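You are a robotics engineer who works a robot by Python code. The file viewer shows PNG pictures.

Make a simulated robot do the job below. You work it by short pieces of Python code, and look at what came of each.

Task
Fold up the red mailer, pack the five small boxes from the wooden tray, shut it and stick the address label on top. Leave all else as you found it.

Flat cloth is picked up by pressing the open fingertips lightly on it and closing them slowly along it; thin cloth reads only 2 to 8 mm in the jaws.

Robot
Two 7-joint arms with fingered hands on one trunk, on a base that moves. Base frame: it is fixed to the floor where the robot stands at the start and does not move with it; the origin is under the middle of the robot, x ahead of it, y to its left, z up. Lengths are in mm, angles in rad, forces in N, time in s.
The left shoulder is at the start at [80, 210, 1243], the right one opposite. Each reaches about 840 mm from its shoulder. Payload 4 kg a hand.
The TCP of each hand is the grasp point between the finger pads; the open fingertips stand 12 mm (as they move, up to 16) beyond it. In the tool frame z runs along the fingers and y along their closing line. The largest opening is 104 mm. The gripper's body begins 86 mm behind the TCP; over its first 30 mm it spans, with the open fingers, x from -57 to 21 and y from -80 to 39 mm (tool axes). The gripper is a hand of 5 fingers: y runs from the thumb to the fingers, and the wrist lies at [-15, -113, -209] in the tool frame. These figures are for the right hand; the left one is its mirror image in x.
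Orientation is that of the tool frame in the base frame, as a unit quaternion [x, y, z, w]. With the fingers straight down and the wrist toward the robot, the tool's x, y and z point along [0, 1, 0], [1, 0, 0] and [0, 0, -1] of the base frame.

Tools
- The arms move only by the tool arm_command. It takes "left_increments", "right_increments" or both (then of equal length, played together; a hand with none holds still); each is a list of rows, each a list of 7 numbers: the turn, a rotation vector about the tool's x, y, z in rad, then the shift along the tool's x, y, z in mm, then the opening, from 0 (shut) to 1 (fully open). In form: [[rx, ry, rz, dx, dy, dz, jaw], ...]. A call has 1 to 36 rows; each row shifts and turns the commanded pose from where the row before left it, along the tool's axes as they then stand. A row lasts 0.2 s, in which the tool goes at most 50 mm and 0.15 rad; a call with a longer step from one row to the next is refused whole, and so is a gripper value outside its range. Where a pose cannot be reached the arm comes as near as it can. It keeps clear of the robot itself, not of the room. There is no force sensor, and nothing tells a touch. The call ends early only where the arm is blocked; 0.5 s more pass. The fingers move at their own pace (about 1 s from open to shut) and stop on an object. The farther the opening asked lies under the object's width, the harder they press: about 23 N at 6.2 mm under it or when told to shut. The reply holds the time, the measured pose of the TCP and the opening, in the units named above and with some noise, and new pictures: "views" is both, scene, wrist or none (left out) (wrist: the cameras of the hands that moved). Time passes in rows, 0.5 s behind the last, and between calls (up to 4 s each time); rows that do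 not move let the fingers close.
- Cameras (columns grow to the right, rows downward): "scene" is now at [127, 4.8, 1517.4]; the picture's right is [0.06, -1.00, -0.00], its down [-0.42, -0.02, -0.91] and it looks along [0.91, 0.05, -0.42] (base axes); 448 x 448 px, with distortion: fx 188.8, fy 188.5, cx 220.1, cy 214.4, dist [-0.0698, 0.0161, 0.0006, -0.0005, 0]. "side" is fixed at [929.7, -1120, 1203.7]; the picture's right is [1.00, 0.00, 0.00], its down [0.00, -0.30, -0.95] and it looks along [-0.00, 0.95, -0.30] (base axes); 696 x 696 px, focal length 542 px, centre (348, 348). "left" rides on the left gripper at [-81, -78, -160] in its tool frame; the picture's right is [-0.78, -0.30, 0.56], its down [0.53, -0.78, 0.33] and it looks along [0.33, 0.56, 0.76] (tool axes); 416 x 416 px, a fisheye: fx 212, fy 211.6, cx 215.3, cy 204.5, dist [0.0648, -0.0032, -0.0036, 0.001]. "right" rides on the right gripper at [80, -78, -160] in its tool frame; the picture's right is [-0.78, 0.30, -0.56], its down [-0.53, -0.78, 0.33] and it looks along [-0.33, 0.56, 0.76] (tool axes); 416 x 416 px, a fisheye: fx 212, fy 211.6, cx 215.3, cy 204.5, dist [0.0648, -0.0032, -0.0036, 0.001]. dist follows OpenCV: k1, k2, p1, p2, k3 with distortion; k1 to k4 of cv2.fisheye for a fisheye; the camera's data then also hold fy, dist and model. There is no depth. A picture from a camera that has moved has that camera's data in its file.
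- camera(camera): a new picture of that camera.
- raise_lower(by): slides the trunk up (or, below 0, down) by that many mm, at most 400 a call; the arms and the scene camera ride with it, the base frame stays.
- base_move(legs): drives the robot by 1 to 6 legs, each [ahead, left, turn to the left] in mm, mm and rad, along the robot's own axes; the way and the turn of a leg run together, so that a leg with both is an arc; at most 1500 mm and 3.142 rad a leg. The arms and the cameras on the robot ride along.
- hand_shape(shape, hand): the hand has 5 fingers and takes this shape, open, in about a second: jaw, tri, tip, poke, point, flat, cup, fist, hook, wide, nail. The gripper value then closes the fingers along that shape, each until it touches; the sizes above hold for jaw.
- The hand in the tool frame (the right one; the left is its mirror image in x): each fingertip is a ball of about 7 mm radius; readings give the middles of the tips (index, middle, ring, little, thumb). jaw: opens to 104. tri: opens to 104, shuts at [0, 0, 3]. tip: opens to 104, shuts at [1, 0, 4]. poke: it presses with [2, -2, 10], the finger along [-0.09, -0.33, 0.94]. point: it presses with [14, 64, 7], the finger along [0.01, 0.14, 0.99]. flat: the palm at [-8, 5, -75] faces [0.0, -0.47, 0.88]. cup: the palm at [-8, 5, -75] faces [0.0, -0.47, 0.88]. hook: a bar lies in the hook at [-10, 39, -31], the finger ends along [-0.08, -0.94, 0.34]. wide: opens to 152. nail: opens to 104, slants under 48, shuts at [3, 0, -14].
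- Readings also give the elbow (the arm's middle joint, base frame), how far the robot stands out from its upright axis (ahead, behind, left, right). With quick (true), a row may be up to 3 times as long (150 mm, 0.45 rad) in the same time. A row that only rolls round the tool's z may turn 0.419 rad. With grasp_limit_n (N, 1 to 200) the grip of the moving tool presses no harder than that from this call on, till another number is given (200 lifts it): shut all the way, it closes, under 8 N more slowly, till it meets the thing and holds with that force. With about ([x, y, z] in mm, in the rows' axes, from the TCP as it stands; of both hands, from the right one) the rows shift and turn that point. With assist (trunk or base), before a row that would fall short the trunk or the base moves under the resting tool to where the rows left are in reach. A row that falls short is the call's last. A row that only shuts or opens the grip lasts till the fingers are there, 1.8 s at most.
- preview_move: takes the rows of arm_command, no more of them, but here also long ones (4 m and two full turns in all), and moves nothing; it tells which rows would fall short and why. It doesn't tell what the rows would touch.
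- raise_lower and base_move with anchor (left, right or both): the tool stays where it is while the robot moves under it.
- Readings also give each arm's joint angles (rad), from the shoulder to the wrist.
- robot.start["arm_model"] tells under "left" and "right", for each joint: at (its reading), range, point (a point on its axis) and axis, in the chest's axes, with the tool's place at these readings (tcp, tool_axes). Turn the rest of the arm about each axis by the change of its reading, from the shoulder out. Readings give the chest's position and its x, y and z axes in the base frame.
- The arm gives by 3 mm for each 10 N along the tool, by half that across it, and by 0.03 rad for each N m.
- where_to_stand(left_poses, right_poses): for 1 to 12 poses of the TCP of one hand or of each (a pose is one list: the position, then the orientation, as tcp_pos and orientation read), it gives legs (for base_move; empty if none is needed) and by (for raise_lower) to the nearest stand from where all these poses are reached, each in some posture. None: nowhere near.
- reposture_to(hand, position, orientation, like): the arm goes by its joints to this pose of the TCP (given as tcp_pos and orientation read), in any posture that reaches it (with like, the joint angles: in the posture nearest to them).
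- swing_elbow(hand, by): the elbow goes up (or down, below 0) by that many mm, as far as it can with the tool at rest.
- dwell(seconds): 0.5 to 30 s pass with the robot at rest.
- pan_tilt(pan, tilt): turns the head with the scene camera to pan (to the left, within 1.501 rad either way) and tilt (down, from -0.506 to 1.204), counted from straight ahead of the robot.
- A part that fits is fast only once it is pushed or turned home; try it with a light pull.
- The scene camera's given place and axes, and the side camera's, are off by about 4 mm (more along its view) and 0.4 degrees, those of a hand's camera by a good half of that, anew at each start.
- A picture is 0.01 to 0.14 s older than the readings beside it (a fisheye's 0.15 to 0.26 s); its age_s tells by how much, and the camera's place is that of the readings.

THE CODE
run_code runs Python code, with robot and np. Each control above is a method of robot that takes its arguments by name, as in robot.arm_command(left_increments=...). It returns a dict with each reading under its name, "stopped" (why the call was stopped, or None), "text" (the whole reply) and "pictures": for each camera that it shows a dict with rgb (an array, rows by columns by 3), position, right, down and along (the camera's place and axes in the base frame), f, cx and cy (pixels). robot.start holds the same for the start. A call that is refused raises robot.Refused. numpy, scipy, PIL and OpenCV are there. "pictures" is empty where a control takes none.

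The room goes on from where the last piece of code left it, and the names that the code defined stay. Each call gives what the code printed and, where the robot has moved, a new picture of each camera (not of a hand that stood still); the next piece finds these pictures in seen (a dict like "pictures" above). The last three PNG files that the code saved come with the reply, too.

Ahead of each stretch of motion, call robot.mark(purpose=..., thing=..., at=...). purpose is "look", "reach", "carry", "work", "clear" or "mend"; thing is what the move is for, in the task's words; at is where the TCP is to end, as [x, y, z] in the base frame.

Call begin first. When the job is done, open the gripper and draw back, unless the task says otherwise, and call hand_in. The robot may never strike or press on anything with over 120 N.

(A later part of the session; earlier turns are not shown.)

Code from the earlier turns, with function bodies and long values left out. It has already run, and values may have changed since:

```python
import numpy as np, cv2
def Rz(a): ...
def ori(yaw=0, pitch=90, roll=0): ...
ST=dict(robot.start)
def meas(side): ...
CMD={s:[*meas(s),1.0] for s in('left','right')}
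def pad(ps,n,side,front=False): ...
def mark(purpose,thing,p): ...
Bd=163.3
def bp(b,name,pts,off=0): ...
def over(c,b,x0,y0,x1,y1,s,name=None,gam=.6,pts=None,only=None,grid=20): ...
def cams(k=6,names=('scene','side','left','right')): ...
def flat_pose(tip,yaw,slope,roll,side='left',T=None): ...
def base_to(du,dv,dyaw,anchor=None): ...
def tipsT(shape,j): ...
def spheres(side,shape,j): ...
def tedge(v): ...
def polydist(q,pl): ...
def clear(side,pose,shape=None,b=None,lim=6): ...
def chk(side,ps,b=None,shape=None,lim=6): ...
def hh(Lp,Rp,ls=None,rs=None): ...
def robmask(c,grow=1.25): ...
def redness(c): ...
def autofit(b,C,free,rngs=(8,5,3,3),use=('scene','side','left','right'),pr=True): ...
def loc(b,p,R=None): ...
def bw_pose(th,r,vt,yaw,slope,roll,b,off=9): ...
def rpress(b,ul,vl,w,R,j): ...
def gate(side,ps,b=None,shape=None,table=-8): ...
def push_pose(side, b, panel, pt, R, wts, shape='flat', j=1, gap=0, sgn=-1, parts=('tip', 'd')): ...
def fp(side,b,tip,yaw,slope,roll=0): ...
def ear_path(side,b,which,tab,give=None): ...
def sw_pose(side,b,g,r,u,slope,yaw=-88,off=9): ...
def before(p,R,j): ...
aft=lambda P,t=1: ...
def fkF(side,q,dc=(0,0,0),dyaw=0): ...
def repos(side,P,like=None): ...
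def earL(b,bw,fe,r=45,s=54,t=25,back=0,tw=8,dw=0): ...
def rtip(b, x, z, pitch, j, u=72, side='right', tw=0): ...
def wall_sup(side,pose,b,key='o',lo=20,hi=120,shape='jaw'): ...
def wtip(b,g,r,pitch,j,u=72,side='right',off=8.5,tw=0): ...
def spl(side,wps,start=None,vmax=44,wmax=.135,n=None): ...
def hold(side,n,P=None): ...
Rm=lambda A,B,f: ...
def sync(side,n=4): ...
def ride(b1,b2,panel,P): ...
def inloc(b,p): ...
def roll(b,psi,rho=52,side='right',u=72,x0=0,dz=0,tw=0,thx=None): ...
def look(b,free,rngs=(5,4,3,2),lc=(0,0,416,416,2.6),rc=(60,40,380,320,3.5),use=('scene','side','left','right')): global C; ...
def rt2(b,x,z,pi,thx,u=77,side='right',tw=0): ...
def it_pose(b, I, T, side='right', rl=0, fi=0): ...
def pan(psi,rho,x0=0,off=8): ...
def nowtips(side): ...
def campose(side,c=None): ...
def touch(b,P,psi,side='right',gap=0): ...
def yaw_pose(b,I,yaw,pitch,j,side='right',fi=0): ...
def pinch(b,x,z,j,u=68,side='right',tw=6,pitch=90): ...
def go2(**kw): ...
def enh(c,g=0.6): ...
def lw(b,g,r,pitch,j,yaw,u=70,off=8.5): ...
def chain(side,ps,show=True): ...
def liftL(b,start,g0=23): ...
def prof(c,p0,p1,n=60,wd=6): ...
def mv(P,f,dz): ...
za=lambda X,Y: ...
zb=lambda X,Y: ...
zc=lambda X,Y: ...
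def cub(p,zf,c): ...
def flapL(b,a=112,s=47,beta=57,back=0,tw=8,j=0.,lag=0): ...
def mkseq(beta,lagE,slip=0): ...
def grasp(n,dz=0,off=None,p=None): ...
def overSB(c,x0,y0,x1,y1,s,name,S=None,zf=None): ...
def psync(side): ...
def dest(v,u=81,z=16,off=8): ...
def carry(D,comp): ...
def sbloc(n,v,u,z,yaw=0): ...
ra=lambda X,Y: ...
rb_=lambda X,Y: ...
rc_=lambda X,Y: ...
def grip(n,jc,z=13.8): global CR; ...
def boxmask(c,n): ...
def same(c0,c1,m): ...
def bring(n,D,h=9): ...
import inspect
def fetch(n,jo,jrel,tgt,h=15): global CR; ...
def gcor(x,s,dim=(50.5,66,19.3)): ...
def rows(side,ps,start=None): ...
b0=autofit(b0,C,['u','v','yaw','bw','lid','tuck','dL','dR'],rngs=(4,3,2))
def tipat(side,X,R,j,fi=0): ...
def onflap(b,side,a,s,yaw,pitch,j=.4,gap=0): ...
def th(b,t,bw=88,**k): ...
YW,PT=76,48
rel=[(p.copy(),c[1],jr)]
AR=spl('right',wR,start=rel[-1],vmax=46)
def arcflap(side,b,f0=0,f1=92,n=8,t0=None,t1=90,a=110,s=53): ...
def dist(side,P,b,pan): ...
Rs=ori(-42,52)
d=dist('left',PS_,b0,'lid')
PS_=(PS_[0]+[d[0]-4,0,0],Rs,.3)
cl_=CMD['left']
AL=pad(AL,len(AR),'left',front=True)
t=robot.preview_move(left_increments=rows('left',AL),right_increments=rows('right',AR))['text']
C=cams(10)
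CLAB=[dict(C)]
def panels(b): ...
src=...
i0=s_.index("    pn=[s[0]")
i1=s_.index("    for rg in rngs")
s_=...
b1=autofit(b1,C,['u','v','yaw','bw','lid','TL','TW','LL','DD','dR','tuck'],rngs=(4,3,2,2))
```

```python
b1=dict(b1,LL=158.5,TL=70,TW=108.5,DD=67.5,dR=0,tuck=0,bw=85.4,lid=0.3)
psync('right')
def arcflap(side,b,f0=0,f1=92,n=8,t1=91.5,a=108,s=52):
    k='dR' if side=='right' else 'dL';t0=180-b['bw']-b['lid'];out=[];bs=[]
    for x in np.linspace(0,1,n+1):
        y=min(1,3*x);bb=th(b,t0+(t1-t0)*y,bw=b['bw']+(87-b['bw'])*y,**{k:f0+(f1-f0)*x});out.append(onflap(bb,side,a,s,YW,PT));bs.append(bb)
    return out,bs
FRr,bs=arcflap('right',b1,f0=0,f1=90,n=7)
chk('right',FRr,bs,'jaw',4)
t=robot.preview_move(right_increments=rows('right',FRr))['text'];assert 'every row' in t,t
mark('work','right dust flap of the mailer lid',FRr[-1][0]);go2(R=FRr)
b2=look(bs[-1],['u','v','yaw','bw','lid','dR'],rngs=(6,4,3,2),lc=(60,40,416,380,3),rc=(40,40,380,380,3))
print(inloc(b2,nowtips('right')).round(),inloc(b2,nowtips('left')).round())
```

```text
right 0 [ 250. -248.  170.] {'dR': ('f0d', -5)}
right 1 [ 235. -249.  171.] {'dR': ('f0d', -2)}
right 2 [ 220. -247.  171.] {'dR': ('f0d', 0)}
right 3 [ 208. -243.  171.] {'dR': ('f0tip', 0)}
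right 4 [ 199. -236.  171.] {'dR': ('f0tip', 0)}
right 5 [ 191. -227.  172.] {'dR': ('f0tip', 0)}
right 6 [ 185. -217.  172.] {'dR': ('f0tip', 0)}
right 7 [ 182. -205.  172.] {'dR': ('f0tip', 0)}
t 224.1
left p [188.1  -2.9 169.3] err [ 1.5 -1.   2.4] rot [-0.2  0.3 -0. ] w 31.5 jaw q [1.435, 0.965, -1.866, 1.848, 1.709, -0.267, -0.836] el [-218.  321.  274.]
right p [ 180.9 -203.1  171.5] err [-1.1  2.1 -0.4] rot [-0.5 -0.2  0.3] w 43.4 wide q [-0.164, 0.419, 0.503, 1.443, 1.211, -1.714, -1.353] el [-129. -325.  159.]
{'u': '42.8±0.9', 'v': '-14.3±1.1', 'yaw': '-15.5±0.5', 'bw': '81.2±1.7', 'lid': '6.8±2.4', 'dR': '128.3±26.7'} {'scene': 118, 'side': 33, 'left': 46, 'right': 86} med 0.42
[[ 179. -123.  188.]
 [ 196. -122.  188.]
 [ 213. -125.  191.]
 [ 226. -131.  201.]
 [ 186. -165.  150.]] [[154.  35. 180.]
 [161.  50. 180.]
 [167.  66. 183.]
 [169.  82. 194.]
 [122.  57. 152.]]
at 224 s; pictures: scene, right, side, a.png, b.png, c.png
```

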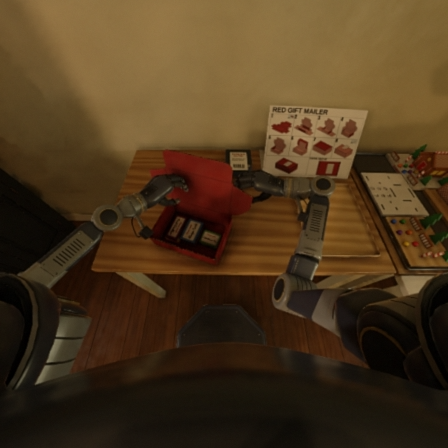

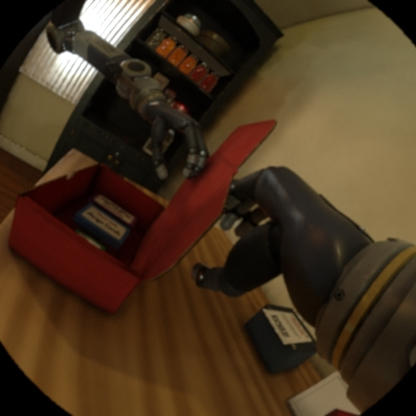

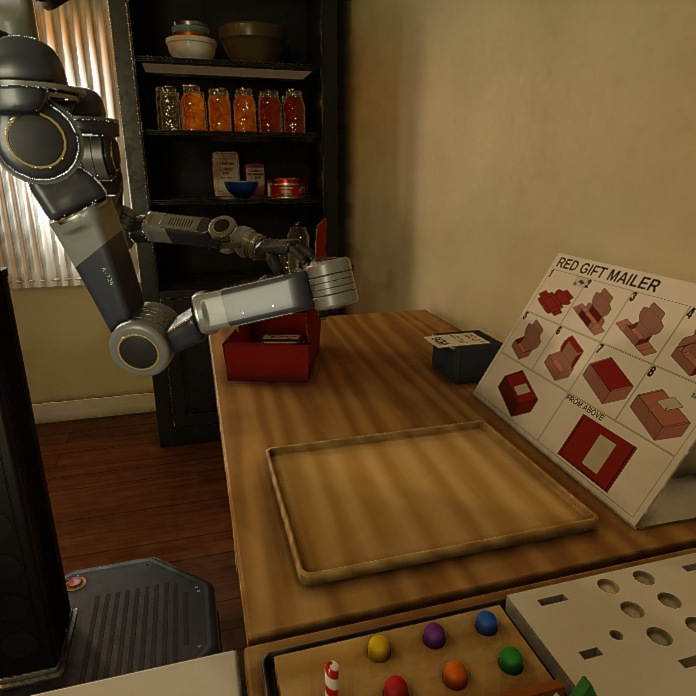

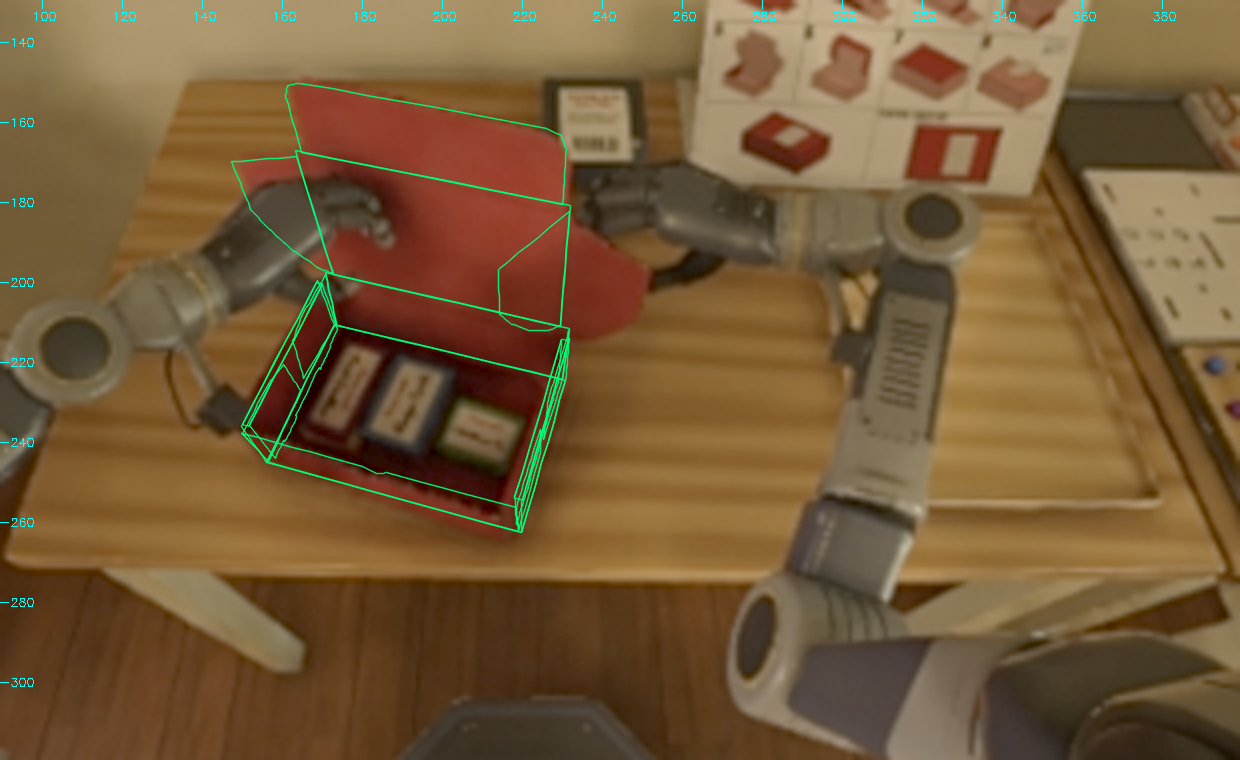

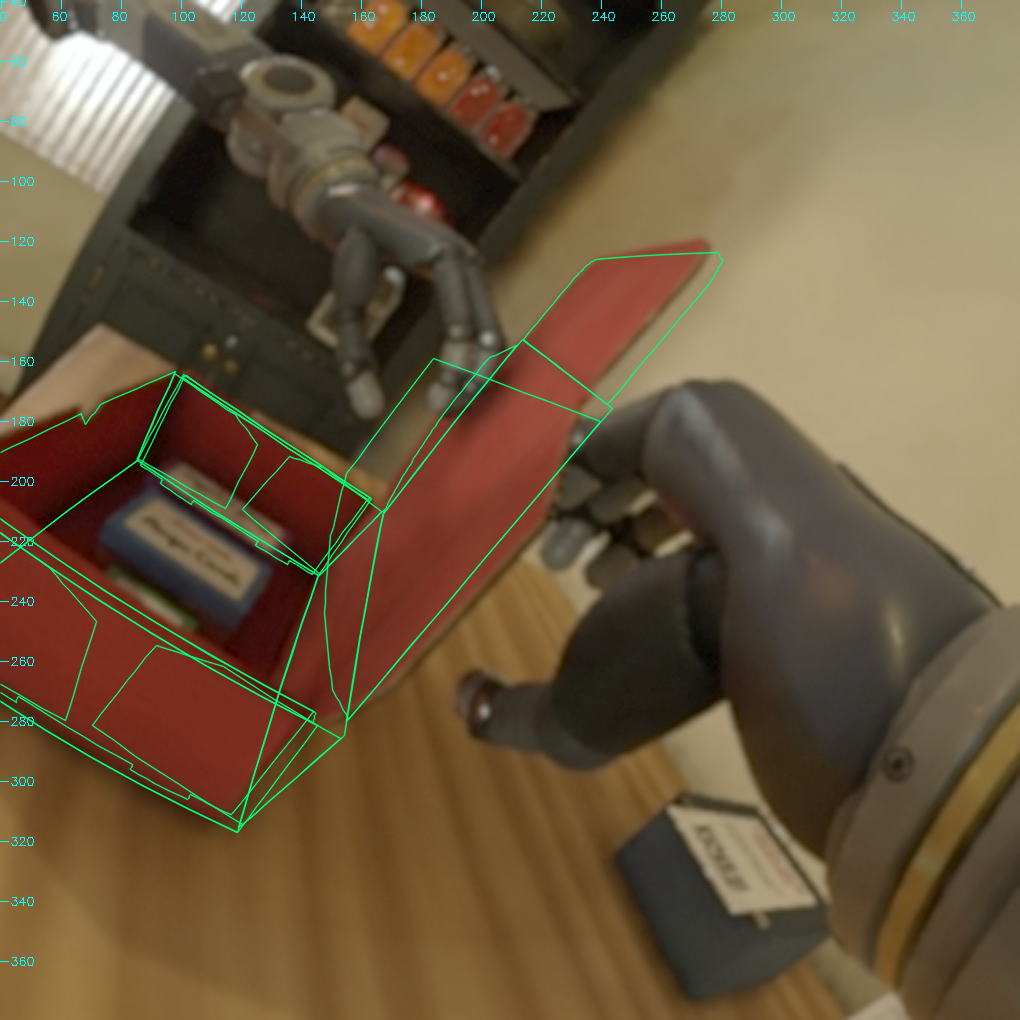

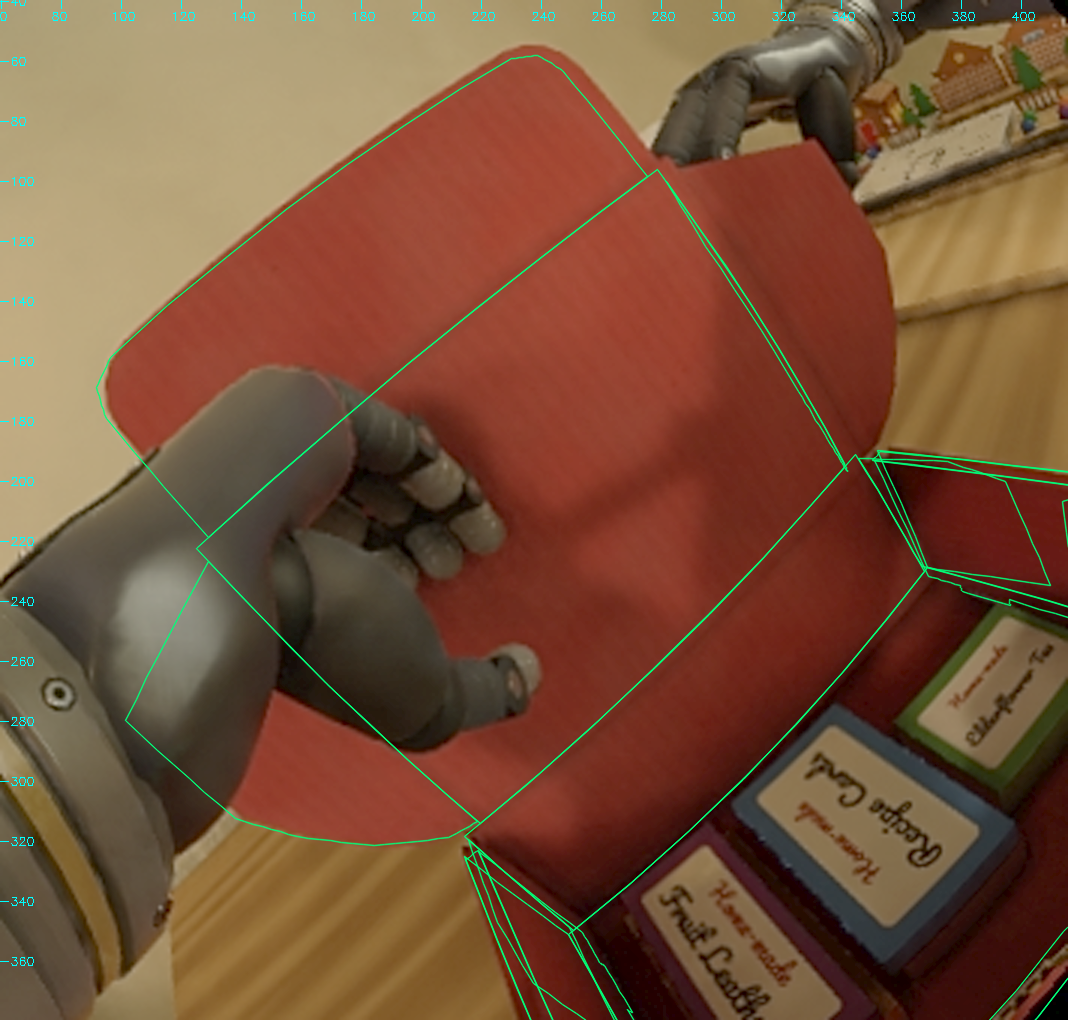

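```python
CLAB.append(dict(C))
b2=dict(b2,dR=18,bw=86,lid=3,yaw=-16,u=40,v=-15)
b2=look(b2,['u','v','yaw','bw','lid','dR','dL','tuck','fw'],rngs=(6,4,3,2,2),lc=(60,40,416,380,3),rc=(0,80,330,380,3.4))
print(dist('right',(*meas('right'),.4),b2,'dR'),dist('left',(*meas('left'),.3),b2,'lid'))
print(inloc(b2,nowtips('right')).round())
```

```text
{'u': '41.6±0.3', 'v': '-6.8±0.4', 'yaw': '-18.7±0.2', 'bw': '84.8±0.8', 'lid': '2.6±1.1', 'dR': '5.0±0.9', 'dL': '2.8±2.3', 'tuck': '-3.9±1.4', 'fw': '87.0±0.7'} {'scene': 149, 'side': 112, 'left': 66, 'right': 176} med 0.35
(2.4, 'f0d', array([ 377., -129.,  -12.])) (1.4, 'f2tip', array([346.,  68.,  10.]))
[[ 189. -120.  188.]
 [ 206. -118.  188.]
 [ 223. -120.  191.]
 [ 237. -125.  201.]
 [ 198. -161.  150.]]
at 224 s; pictures: scene, side, a.png, b.png, c.png
```

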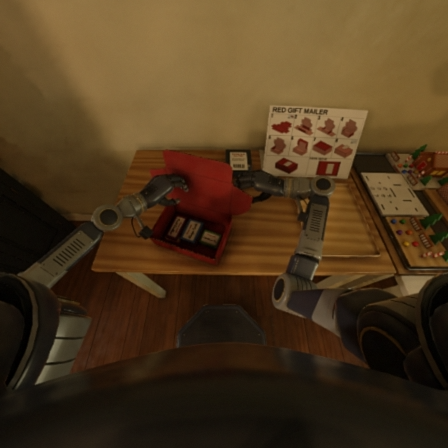

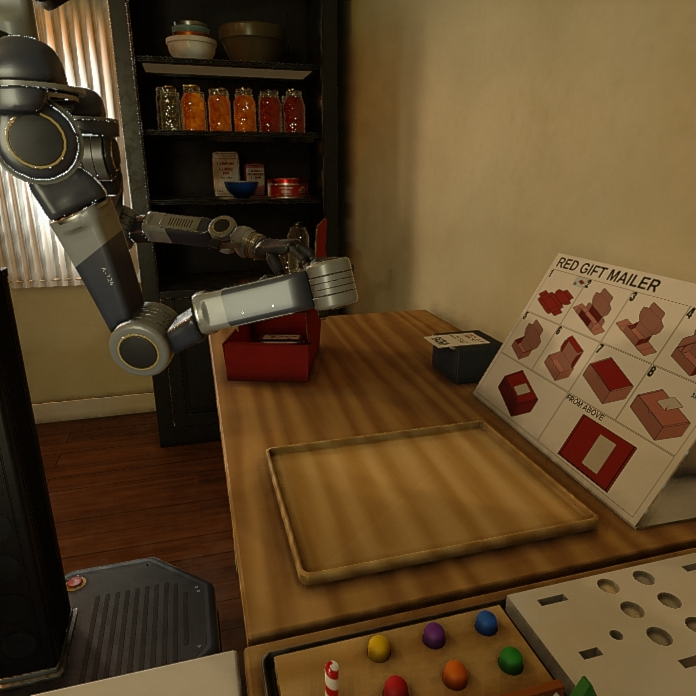

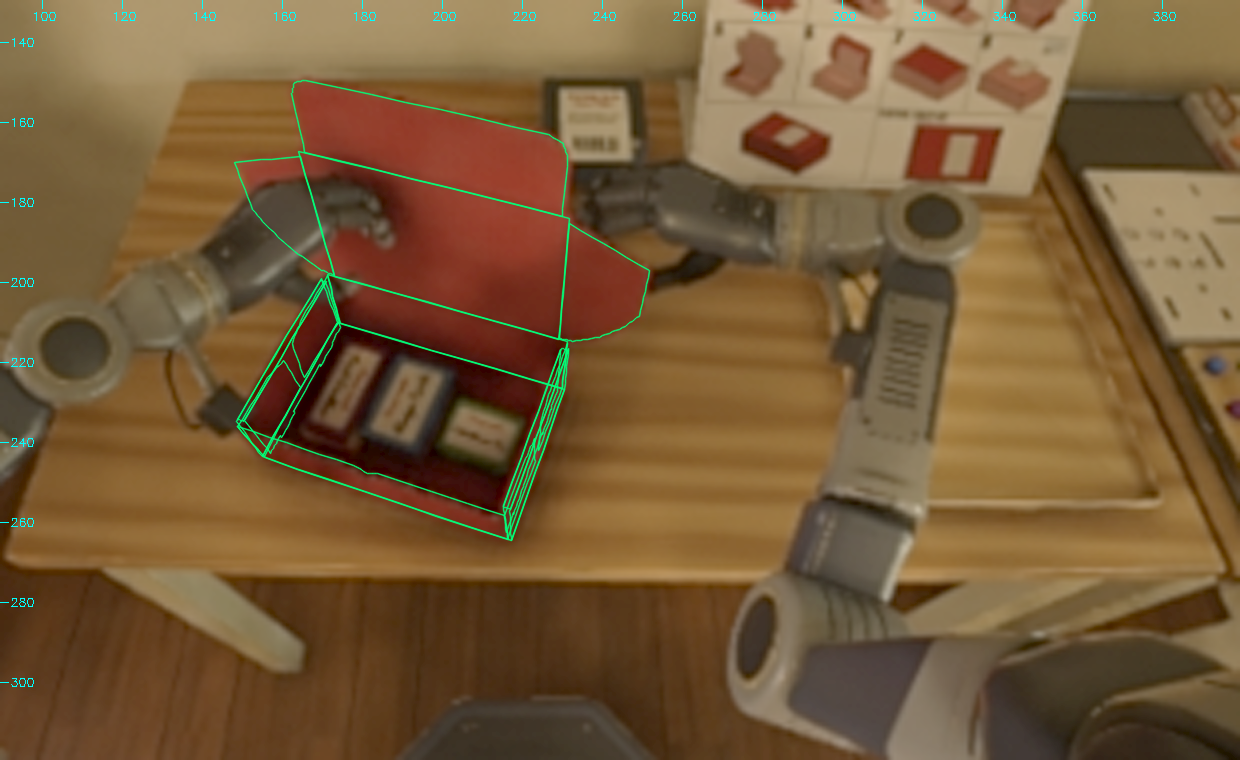

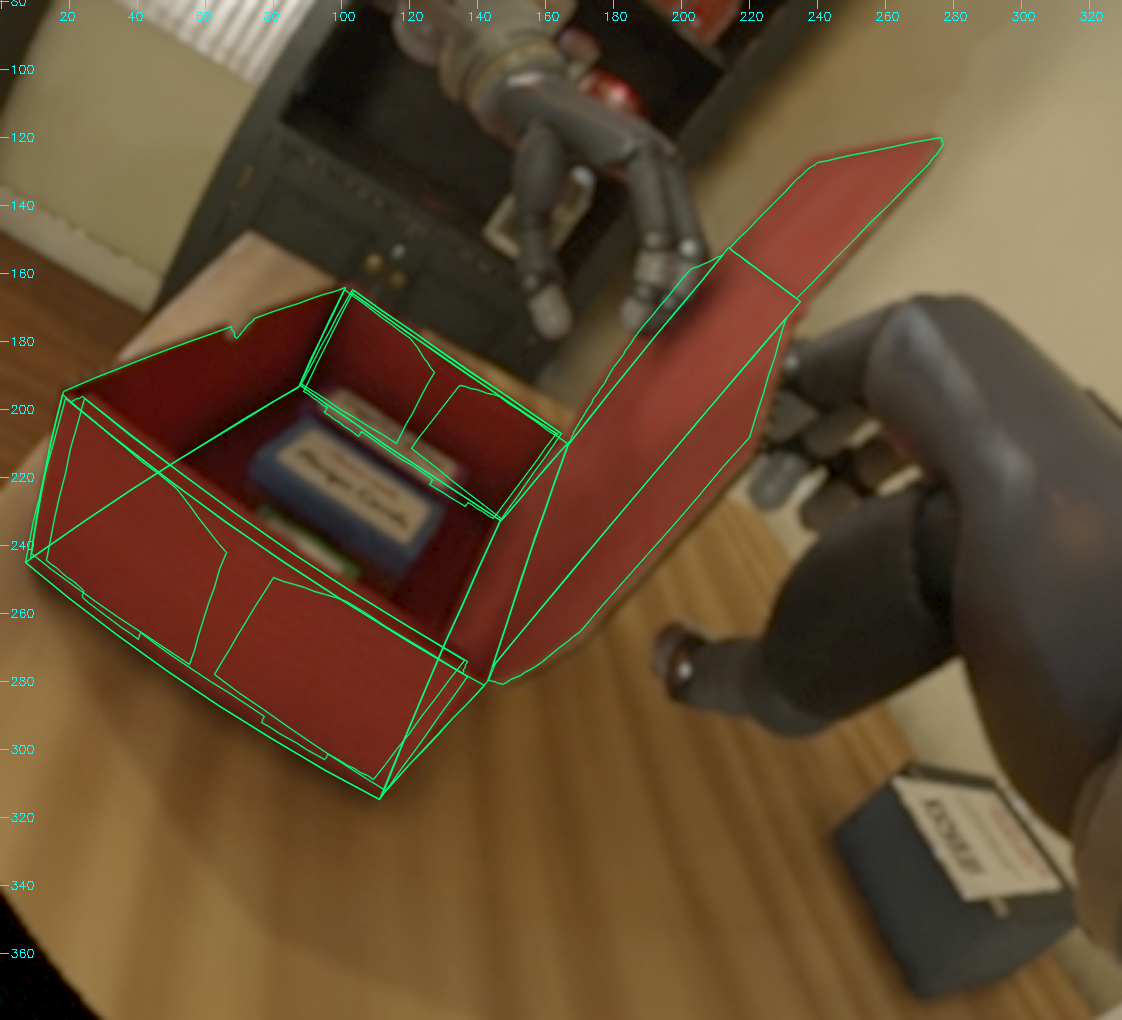

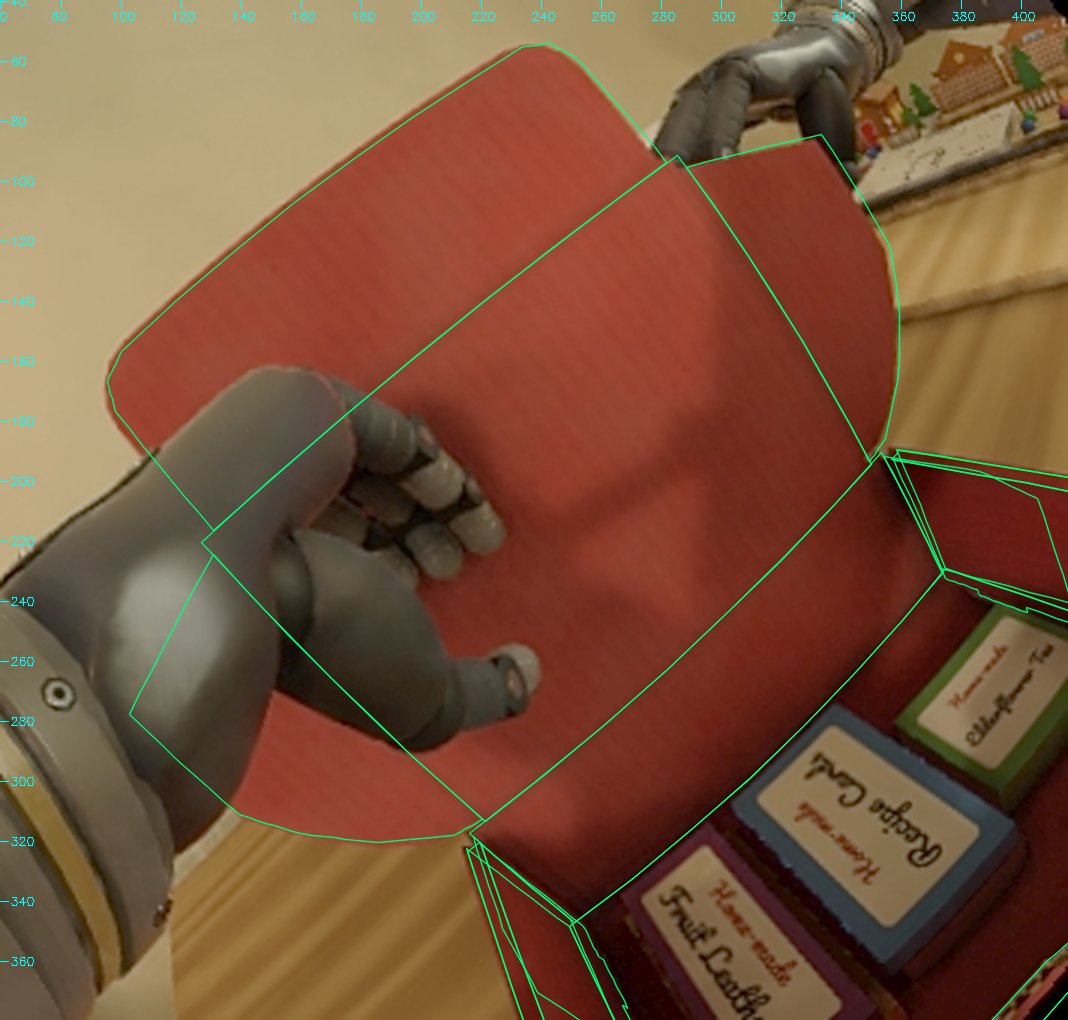

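```python
b2=dict(b2,tuck=0,bw=85,lid=2,dL=1,dR=5,fw=86.5)
def edgepose(b,side,gap=0,ov=26,z=166,yaw=13,pitch=35,j=1.,r=8.5):
    sg=1 if side=='left' else -1;k='dL' if sg>0 else 'dR';Q=Rz(b['yaw'])
    E=bp(b,k,(240.3+102,sg*(114.5+b['DD'])))[0];R=Q@ori(-sg*yaw,pitch);ps=np.radians(yaw)
    d=Q@np.array([np.cos(ps),-sg*np.sin(ps),0]);n=Q@np.array([-np.sin(ps),-sg*np.cos(ps),0])
    X=E-r*n+ov*d;X[2]=z;M=panels(b)[k][0];h=(X-M[:3,3])@M[:3,2]
    if h>-8.5 and b[k]>45: X=X-(h+8.5)*M[:3,2]
    return tipat(side,X-gap*n,R,j)
psync('left');psync('right')
ER=edgepose(b2,'right',6);EL=edgepose(b2,'left',6)
def viaT(side,b,Tloc,R,j): return tipat(side,loc(b,Tloc),R,j)
cR_=CMD['right'];cL_=CMD['left']
wR=[viaT('right',b2,(202,-160,184),Rm(cR_[1],ER[1],.12),.45),viaT('right',b2,(204,-200,176),Rm(cR_[1],ER[1],.4),.65),viaT('right',b2,(200,-204,168),Rm(cR_[1],ER[1],.85),.95),ER]
AR=spl('right',wR,vmax=46)
wL=[viaT('left',b2,(132,80,182),Rm(cL_[1],EL[1],.2),.4),viaT('left',b2,(128,165,178),Rm(cL_[1],EL[1],.6),.7),viaT('left',b2,(150,206,171),EL[1],.9),viaT('left',b2,(188,203,167),EL[1],1),EL]
AL=spl('left',wL,vmax=46,n=len(AR))
print(len(AL),len(AR));chk('right',AR,b2,'jaw',8);chk('left',AL,b2,'jaw',8);hh(AL,AR,'jaw','jaw')
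bE=dict(b2,dL=90,dR=90,yaw=-4,u=60,v=-40);bM=dict(b2,dL=45,dR=45,yaw=-12,u=60,v=-25)
def lowpose(b,side,a=87,s=42,yaw=25,pitch=58,j=1.):
    sg=1 if side=='left' else -1
    X=bp(b,'dL' if sg>0 else 'dR',(240.3+a,sg*(114.5+s)),-8.5)[0];return tipat(side,X,Rz(b['yaw'])@ori(-sg*yaw,pitch),j)
bLo=th(bE,42)
for sd,A_ in(('right',AR),('left',AL)):
    X=A_+[edgepose(bM,sd),edgepose(bE,sd),lowpose(th(bE,66),sd,yaw=19,pitch=47),lowpose(bLo,sd)]
    chain(sd,X);print(clear(sd,X[-3],'jaw',bE,8),clear(sd,X[-1],'jaw',bLo,8))
    print(robot.preview_move(**{sd+'_increments':rows(sd,X)})['text'][:400])
```

```text
11 11
right 10 [ 132. -253.  120.] {'dR': ('f0d', 5)}
left 10 [267. 133. 120.] {'dL': ('f0d', 5)}
hand-hand (202, 0, 'f0tip', 'f0tip')
[ 179. -240.  167.] 0.44 [-0.13  0.35  0.56  1.51  1.23 -1.68 -1.36] 0.0 [-147. -329.  153.]
[ 174. -261.  163.] 0.49 [-0.13  0.25  0.6   1.6   1.27 -1.58 -1.36] 0.0 [-177. -332.  146.]
[ 166. -277.  157.] 0.56 [-0.15  0.12  0.61  1.69  1.34 -1.45 -1.37] 0.0 [-215. -336.  141.]
[ 157. -286.  151.] 0.62 [-0.16 -0.03  0.59  1.77  1.41 -1.25 -1.39] 0.0 [-259. -344.  141.]
[ 150. -287.  146.] 0.69 [-0.17 -0.18  0.5   1.84  1.48 -1.01 -1.42] 0.0 [-303. -353.  149.]
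[ 144. -286.  141.] 0.75 [-0.14 -0.31  0.37  1.9   1.54 -0.76 -1.48] 0.0 [-340. -359.  160.]
[ 138. -284.  136.] 0.81 [-0.1  -0.41  0.23  1.93  1.63 -0.53 -1.61] 0.0 [-368. -360.  173.]
[ 134. -281.  131.] 0.87 [ 0.04 -0.48  0.02  1.94  1.8  -0.35 -1.84] 0.0 [-387. -345.  183.]
[ 131. -277.  126.] 0.93 [ 0.36 -0.55 -0.27  1.93  1.99 -0.31 -2.18] 0.0 [-396. -295.  195.]
[ 131. -269.  123.] 0.97 [ 0.72 -0.68 -0.52  1.89  2.12 -0.38 -2.5 ] 0.0 [-391. -224.  218.]
[ 132. -253.  120.] 1.0 [ 1.01 -0.87 -0.66  1.82  2.2  -0.5  -2.78] 0.0 [-370. -155.  258.]
[ 141. -225.  120.] 1.0 [ 0.92 -0.77 -0.7   1.8   2.16 -0.44 -2.69] 0.0 [-375. -183.  236.]
[ 152. -184.  120.] 1.0 [ 0.84 -0.66 -0.78  1.77  2.11 -0.37 -2.59] 0.0 [-372. -216.  212.]
[ 102. -187.  103.] 1.0 [ 0.82 -0.82 -0.64  1.96  1.29 -0.47 -1.87] 0.0 [-397. -190.  247.]
[  79. -192.   77.] 1.0 [ 0.96 -0.87 -0.62  2.02  0.84 -0.72 -1.57] 0.0 [-378. -161.  258.]
{'dR': ('f0tip', 1)} {'dR': ('f0tip', 1)}
right hand would fall short: row 11, 12, 13 (row 11: the arm would meet the robot's body; short by 16.0 mm and 0.14 rad; another posture of the arm reaches the last pose; with assist the robot looks for a place from which the rows are in reach)
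right fingertips at the last pose, as now bent (base frame): [[795.0, -113.0, 889.0], [805.0, -126.0, 888.0], [814.0, -141.0, 891.0], [819.0, -155.0, 903.0
[182.  19. 169.] 0.34 [ 1.55  0.88 -1.84  1.84  1.81 -0.38 -1.02] 0.0 [-246.  304.  253.]
[179.  41. 167.] 0.39 [ 1.65  0.81 -1.82  1.82  1.89 -0.48 -1.16] 0.0 [-268.  288.  237.]
[179.  63. 165.] 0.46 [ 1.72  0.76 -1.78  1.77  1.95 -0.56 -1.27] 0.0 [-281.  274.  225.]
[182.  85. 161.] 0.53 [ 1.75  0.71 -1.74  1.72  2.01 -0.64 -1.37] 0.0 [-287.  261.  215.]
[186. 107. 156.] 0.6 [ 1.77  0.68 -1.69  1.65  2.07 -0.71 -1.45] 0.0 [-288.  252.  208.]
[192. 127. 150.] 0.68 [ 1.76  0.64 -1.63  1.57  2.12 -0.77 -1.53] 0.0 [-285.  244.  201.]
[202. 146. 142.] 0.77 [ 1.73  0.6  -1.55  1.47  2.18 -0.83 -1.63] 0.0 [-278.  233.  192.]
[216. 160. 133.] 0.85 [ 1.66  0.56 -1.47  1.37  2.24 -0.86 -1.74] 0.0 [-265.  225.  185.]
[235. 161. 126.] 0.93 [ 1.55  0.55 -1.39  1.28  2.3  -0.86 -1.81] 0.0 [-248.  223.  182.]
[255. 151. 121.] 0.99 [ 1.44  0.56 -1.34  1.23  2.33 -0.82 -1.84] 0.0 [-231.  226.  183.]
[267. 133. 120.] 1.0 [ 1.38  0.55 -1.33  1.22  2.34 -0.77 -1.86] 0.0 [-221.  222.  181.]
[216. 125. 120.] 1.0 [ 1.84  0.15 -1.37  1.49  1.8  -0.92 -1.66] 0.0 [-261.  103.  143.]
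[171.  90. 120.] 1.0 [ 1.62 -0.4  -0.75  1.73  1.4  -1.18 -1.74] 0.0 [-239.  -61.  170.]
[122.  99. 103.] 1.0 [ 1.59 -0.36 -0.62  1.85  1.19 -1.39 -1.56] 0.0 [-241.  -52.  166.]
[100. 108.  77.] 1.0 [ 1.56 -0.26 -0.63  1.85  1.04 -1.49 -1.47] 0.0 [-245.  -23.  155.]
{'dL': ('f0tip', 0)} {'dL': ('f0tip', 0)}
every row is in reach
left fingertips at the last pose, as now bent (base frame): [[731.0, 148.0, 885.0], [735.0, 165.0, 885.0], [736.0, 182.0, 888.0], [736.0, 197.0, 900.0], [693.0, 162.0, 861.0]]
at 224 s; pictures: scene, side
```

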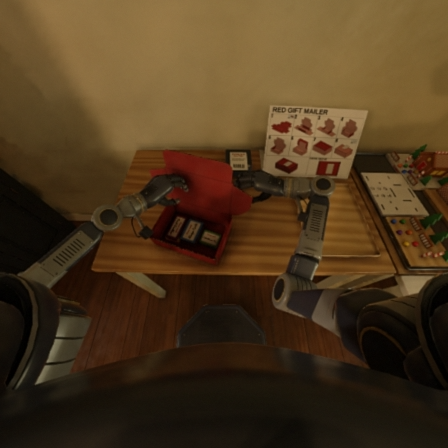

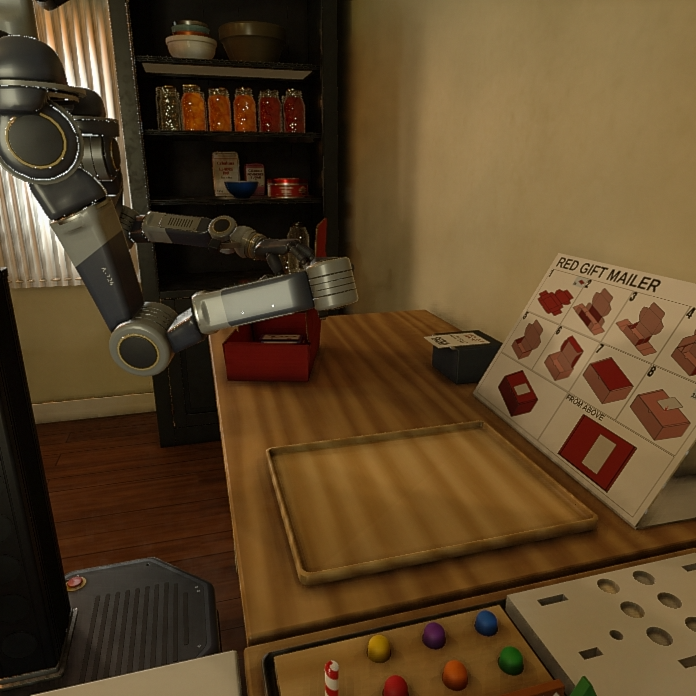

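```python
def pv(sd,X):
    t=robot.preview_move(**{sd+'_increments':rows(sd,X)})['text'].split('\n')[0];return t[:230]
bE=dict(b2,dL=90,dR=90,yaw=0,u=120,v=-35);bM=dict(b2,dL=25,dR=25,yaw=-16,u=66,v=-14);bLo=th(bE,42)
for yw,pt in((13,40),(13,45),(18,35),(18,40),(18,45),(24,35),(24,40),(24,45)):
    ER=edgepose(b2,'right',6,yaw=yw,pitch=pt)
    wR=[viaT('right',b2,(202,-160,184),Rm(cR_[1],ER[1],.12),.45),viaT('right',b2,(204,-200,176),Rm(cR_[1],ER[1],.4),.65),viaT('right',b2,(200,-204,168),Rm(cR_[1],ER[1],.85),.95),ER]
    X=spl('right',wR,vmax=46)+[edgepose(bM,'right',yaw=yw,pitch=pt),edgepose(bE,'right',yaw=yw,pitch=pt),lowpose(th(bE,66),'right',yaw=22,pitch=50),lowpose(bLo,'right')]
    print(yw,pt,len(X),pv('right',X))
print(ST['text'] if 'text' in ST else '')
```

```text
13 40 15 right hand would fall short: row 11, 12, 13 (row 11: the arm would meet the robot's body; short by 17.0 mm and 0.122 rad; another posture of the arm reaches the last pose; with assist the robot looks for a place from which the row
13 45 15 every row is in reach
18 35 15 right hand would fall short: row 11, 12 (row 11: the arm would meet the robot's body; short by 17.0 mm and 0.122 rad; another posture of the arm reaches the last pose; with assist the robot looks for a place from which the rows ar
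18 40 14 right hand would fall short: row 10, 11 (row 10: the arm would meet the robot's body; short by 15.0 mm and 0.105 rad; another posture of the arm reaches the last pose; with assist the robot looks for a place from which the rows ar
18 45 14 every row is in reach
24 35 14 every row is in reach
24 40 14 every row is in reach
24 45 14 every row is in reach
clock: 224.1
left_tcp_pos: [826.6, 79.0, 969.3]
left_orientation: [0.797, 0.507, 0.177, 0.275]
left_width: 31.5
left_shape: jaw
left_fingertips: [[-6.1, 22.9, 3.7], [11.2, 22.6, 3.8], [28.1, 22.3, -0.1], [42.6, 25.6, -11.8], [-0.1, -24.0, 3.5]]
left_joint angles: [1.435, 0.965, -1.866, 1.848, 1.709, -0.267, -0.836]
left_elbow: [344.0, 271.7, 1074.4]
right_tcp_pos: [877.5, -114.8, 971.5]
right_orientation: [-0.022, 0.932, 0.362, -0.009]
right_width: 43.4
right_shape: wide
right_fingertips: [[6.3, 27.4, 3.2], [-11.2, 27.6, 3.5], [-28.0, 28.4, 0.5], [-42.2, 30.2, -13.0], [0.1, -29.1, 2.5]]
right_joint angles: [-0.164, 0.419, 0.503, 1.443, 1.211, -1.714, -1.353]
right_elbow: [616.1, -321.0, 959.1]
right joints allow a turn about the tool's z of: [5.236, -2.094]
trunk travel left (down, up): [-616.0, 224.0]
robot x, y, heading: [386.2, -197.6, 0.299]
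stands out: [549.0, 270.0, 537.0, 333.0]
chest position: [390.9, -196.3, 1240.3]
chest axes: [[0.9573, 0.289, -0.002], [-0.289, 0.9573, -0.0005], [0.0018, 0.0011, 1.0]]
head pan, tilt: [-0.002, 1.0]
at 224 s; pictures: scene, side
```

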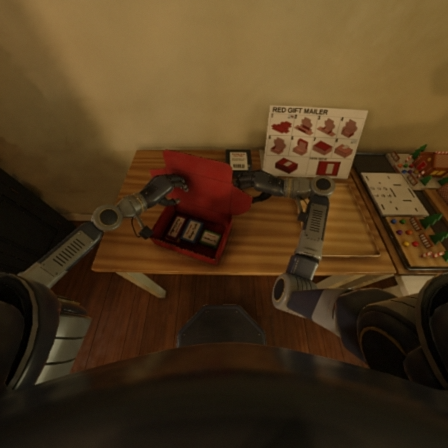

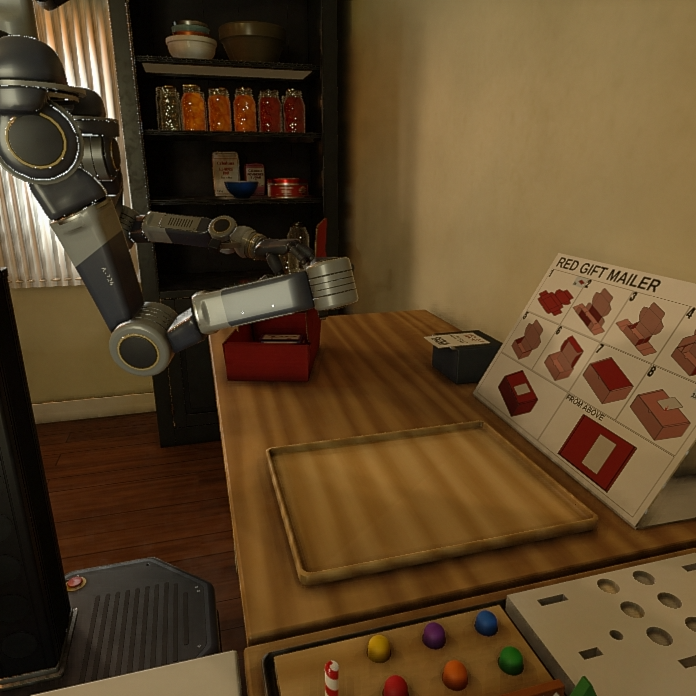

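```python
KW=dict(yaw=17,pitch=45,z=157)
ER=edgepose(b2,'right',6,**KW);EL=edgepose(b2,'left',6,**KW)
wR=[viaT('right',b2,(202,-160,184),Rm(cR_[1],ER[1],.12),.45),viaT('right',b2,(204,-198,174),Rm(cR_[1],ER[1],.4),.65),viaT('right',b2,(201,-201,162),Rm(cR_[1],ER[1],.85),.95),ER]
AR=spl('right',wR,vmax=46)
wL=[viaT('left',b2,(132,80,182),Rm(cL_[1],EL[1],.2),.4),viaT('left',b2,(128,165,175),Rm(cL_[1],EL[1],.6),.7),viaT('left',b2,(150,206,165),EL[1],.9),viaT('left',b2,(188,202,159),EL[1],1),EL]
AL=spl('left',wL,vmax=46,n=len(AR))
print(len(AL),len(AR));chk('right',AR,b2,'jaw',8);chk('left',AL,b2,'jaw',8)
t=robot.preview_move(left_increments=rows('left',AL),right_increments=rows('right',AR))['text'];assert 'every row' in t,t
mark('reach','both dust flaps of the mailer lid',AR[-1][0]);go2(L=AL,R=AR)
b3=look(b2,['u','v','yaw','bw','lid','dR','dL','tuck'],rngs=(5,4,3,2),lc=(100,80,416,380,3.4),rc=(20,80,340,380,3.4))
print(inloc(b3,nowtips('right')).round(),inloc(b3,nowtips('left')).round())
```

```text
11 11
right 10 [ 126. -253.  118.] {'dR': ('f0d', 5)}
left 10 [263. 137. 118.] {'dL': ('f0d', 5)}
t 229.2
left p [264.6 135.8 117.2] err [ 2.  -1.  -0.6] rot [-0.1 -0.  -0. ] w 98.1 jaw q [1.368, 0.691, -1.4, 1.272, 2.189, -0.733, -1.606] el [-212.  257.  206.]
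right p [ 126.2 -253.   115.9] err [ 0.3  0.2 -1.9] rot [-0.5  0.2  0.6] w 104.3 wide q [-0.049, -0.48, -0.342, 1.96, -1.541, -0.4, 1.436] el [-386. -366.  180.]
{'u': '40.8±0.4', 'v': '-7.1±0.5', 'yaw': '-18.8±0.2', 'bw': '80.1±0.8', 'lid': '7.6±1.3', 'dR': '4.5±1.5', 'dL': '3.6±1.5', 'tuck': '-0.1±1.2'} {'scene': 201, 'side': 154, 'left': 54, 'right': 61} med 0.46
[[ 201. -188.  156.]
 [ 207. -203.  156.]
 [ 210. -220.  160.]
 [ 199. -239.  167.]
 [ 123. -217.   74.]] [[202. 190. 153.]
 [210. 205. 157.]
 [214. 222. 159.]
 [203. 241. 171.]
 [127. 219.  74.]]
at 229 s; pictures: scene, right, left, side, a.png, b.png, c.png
```

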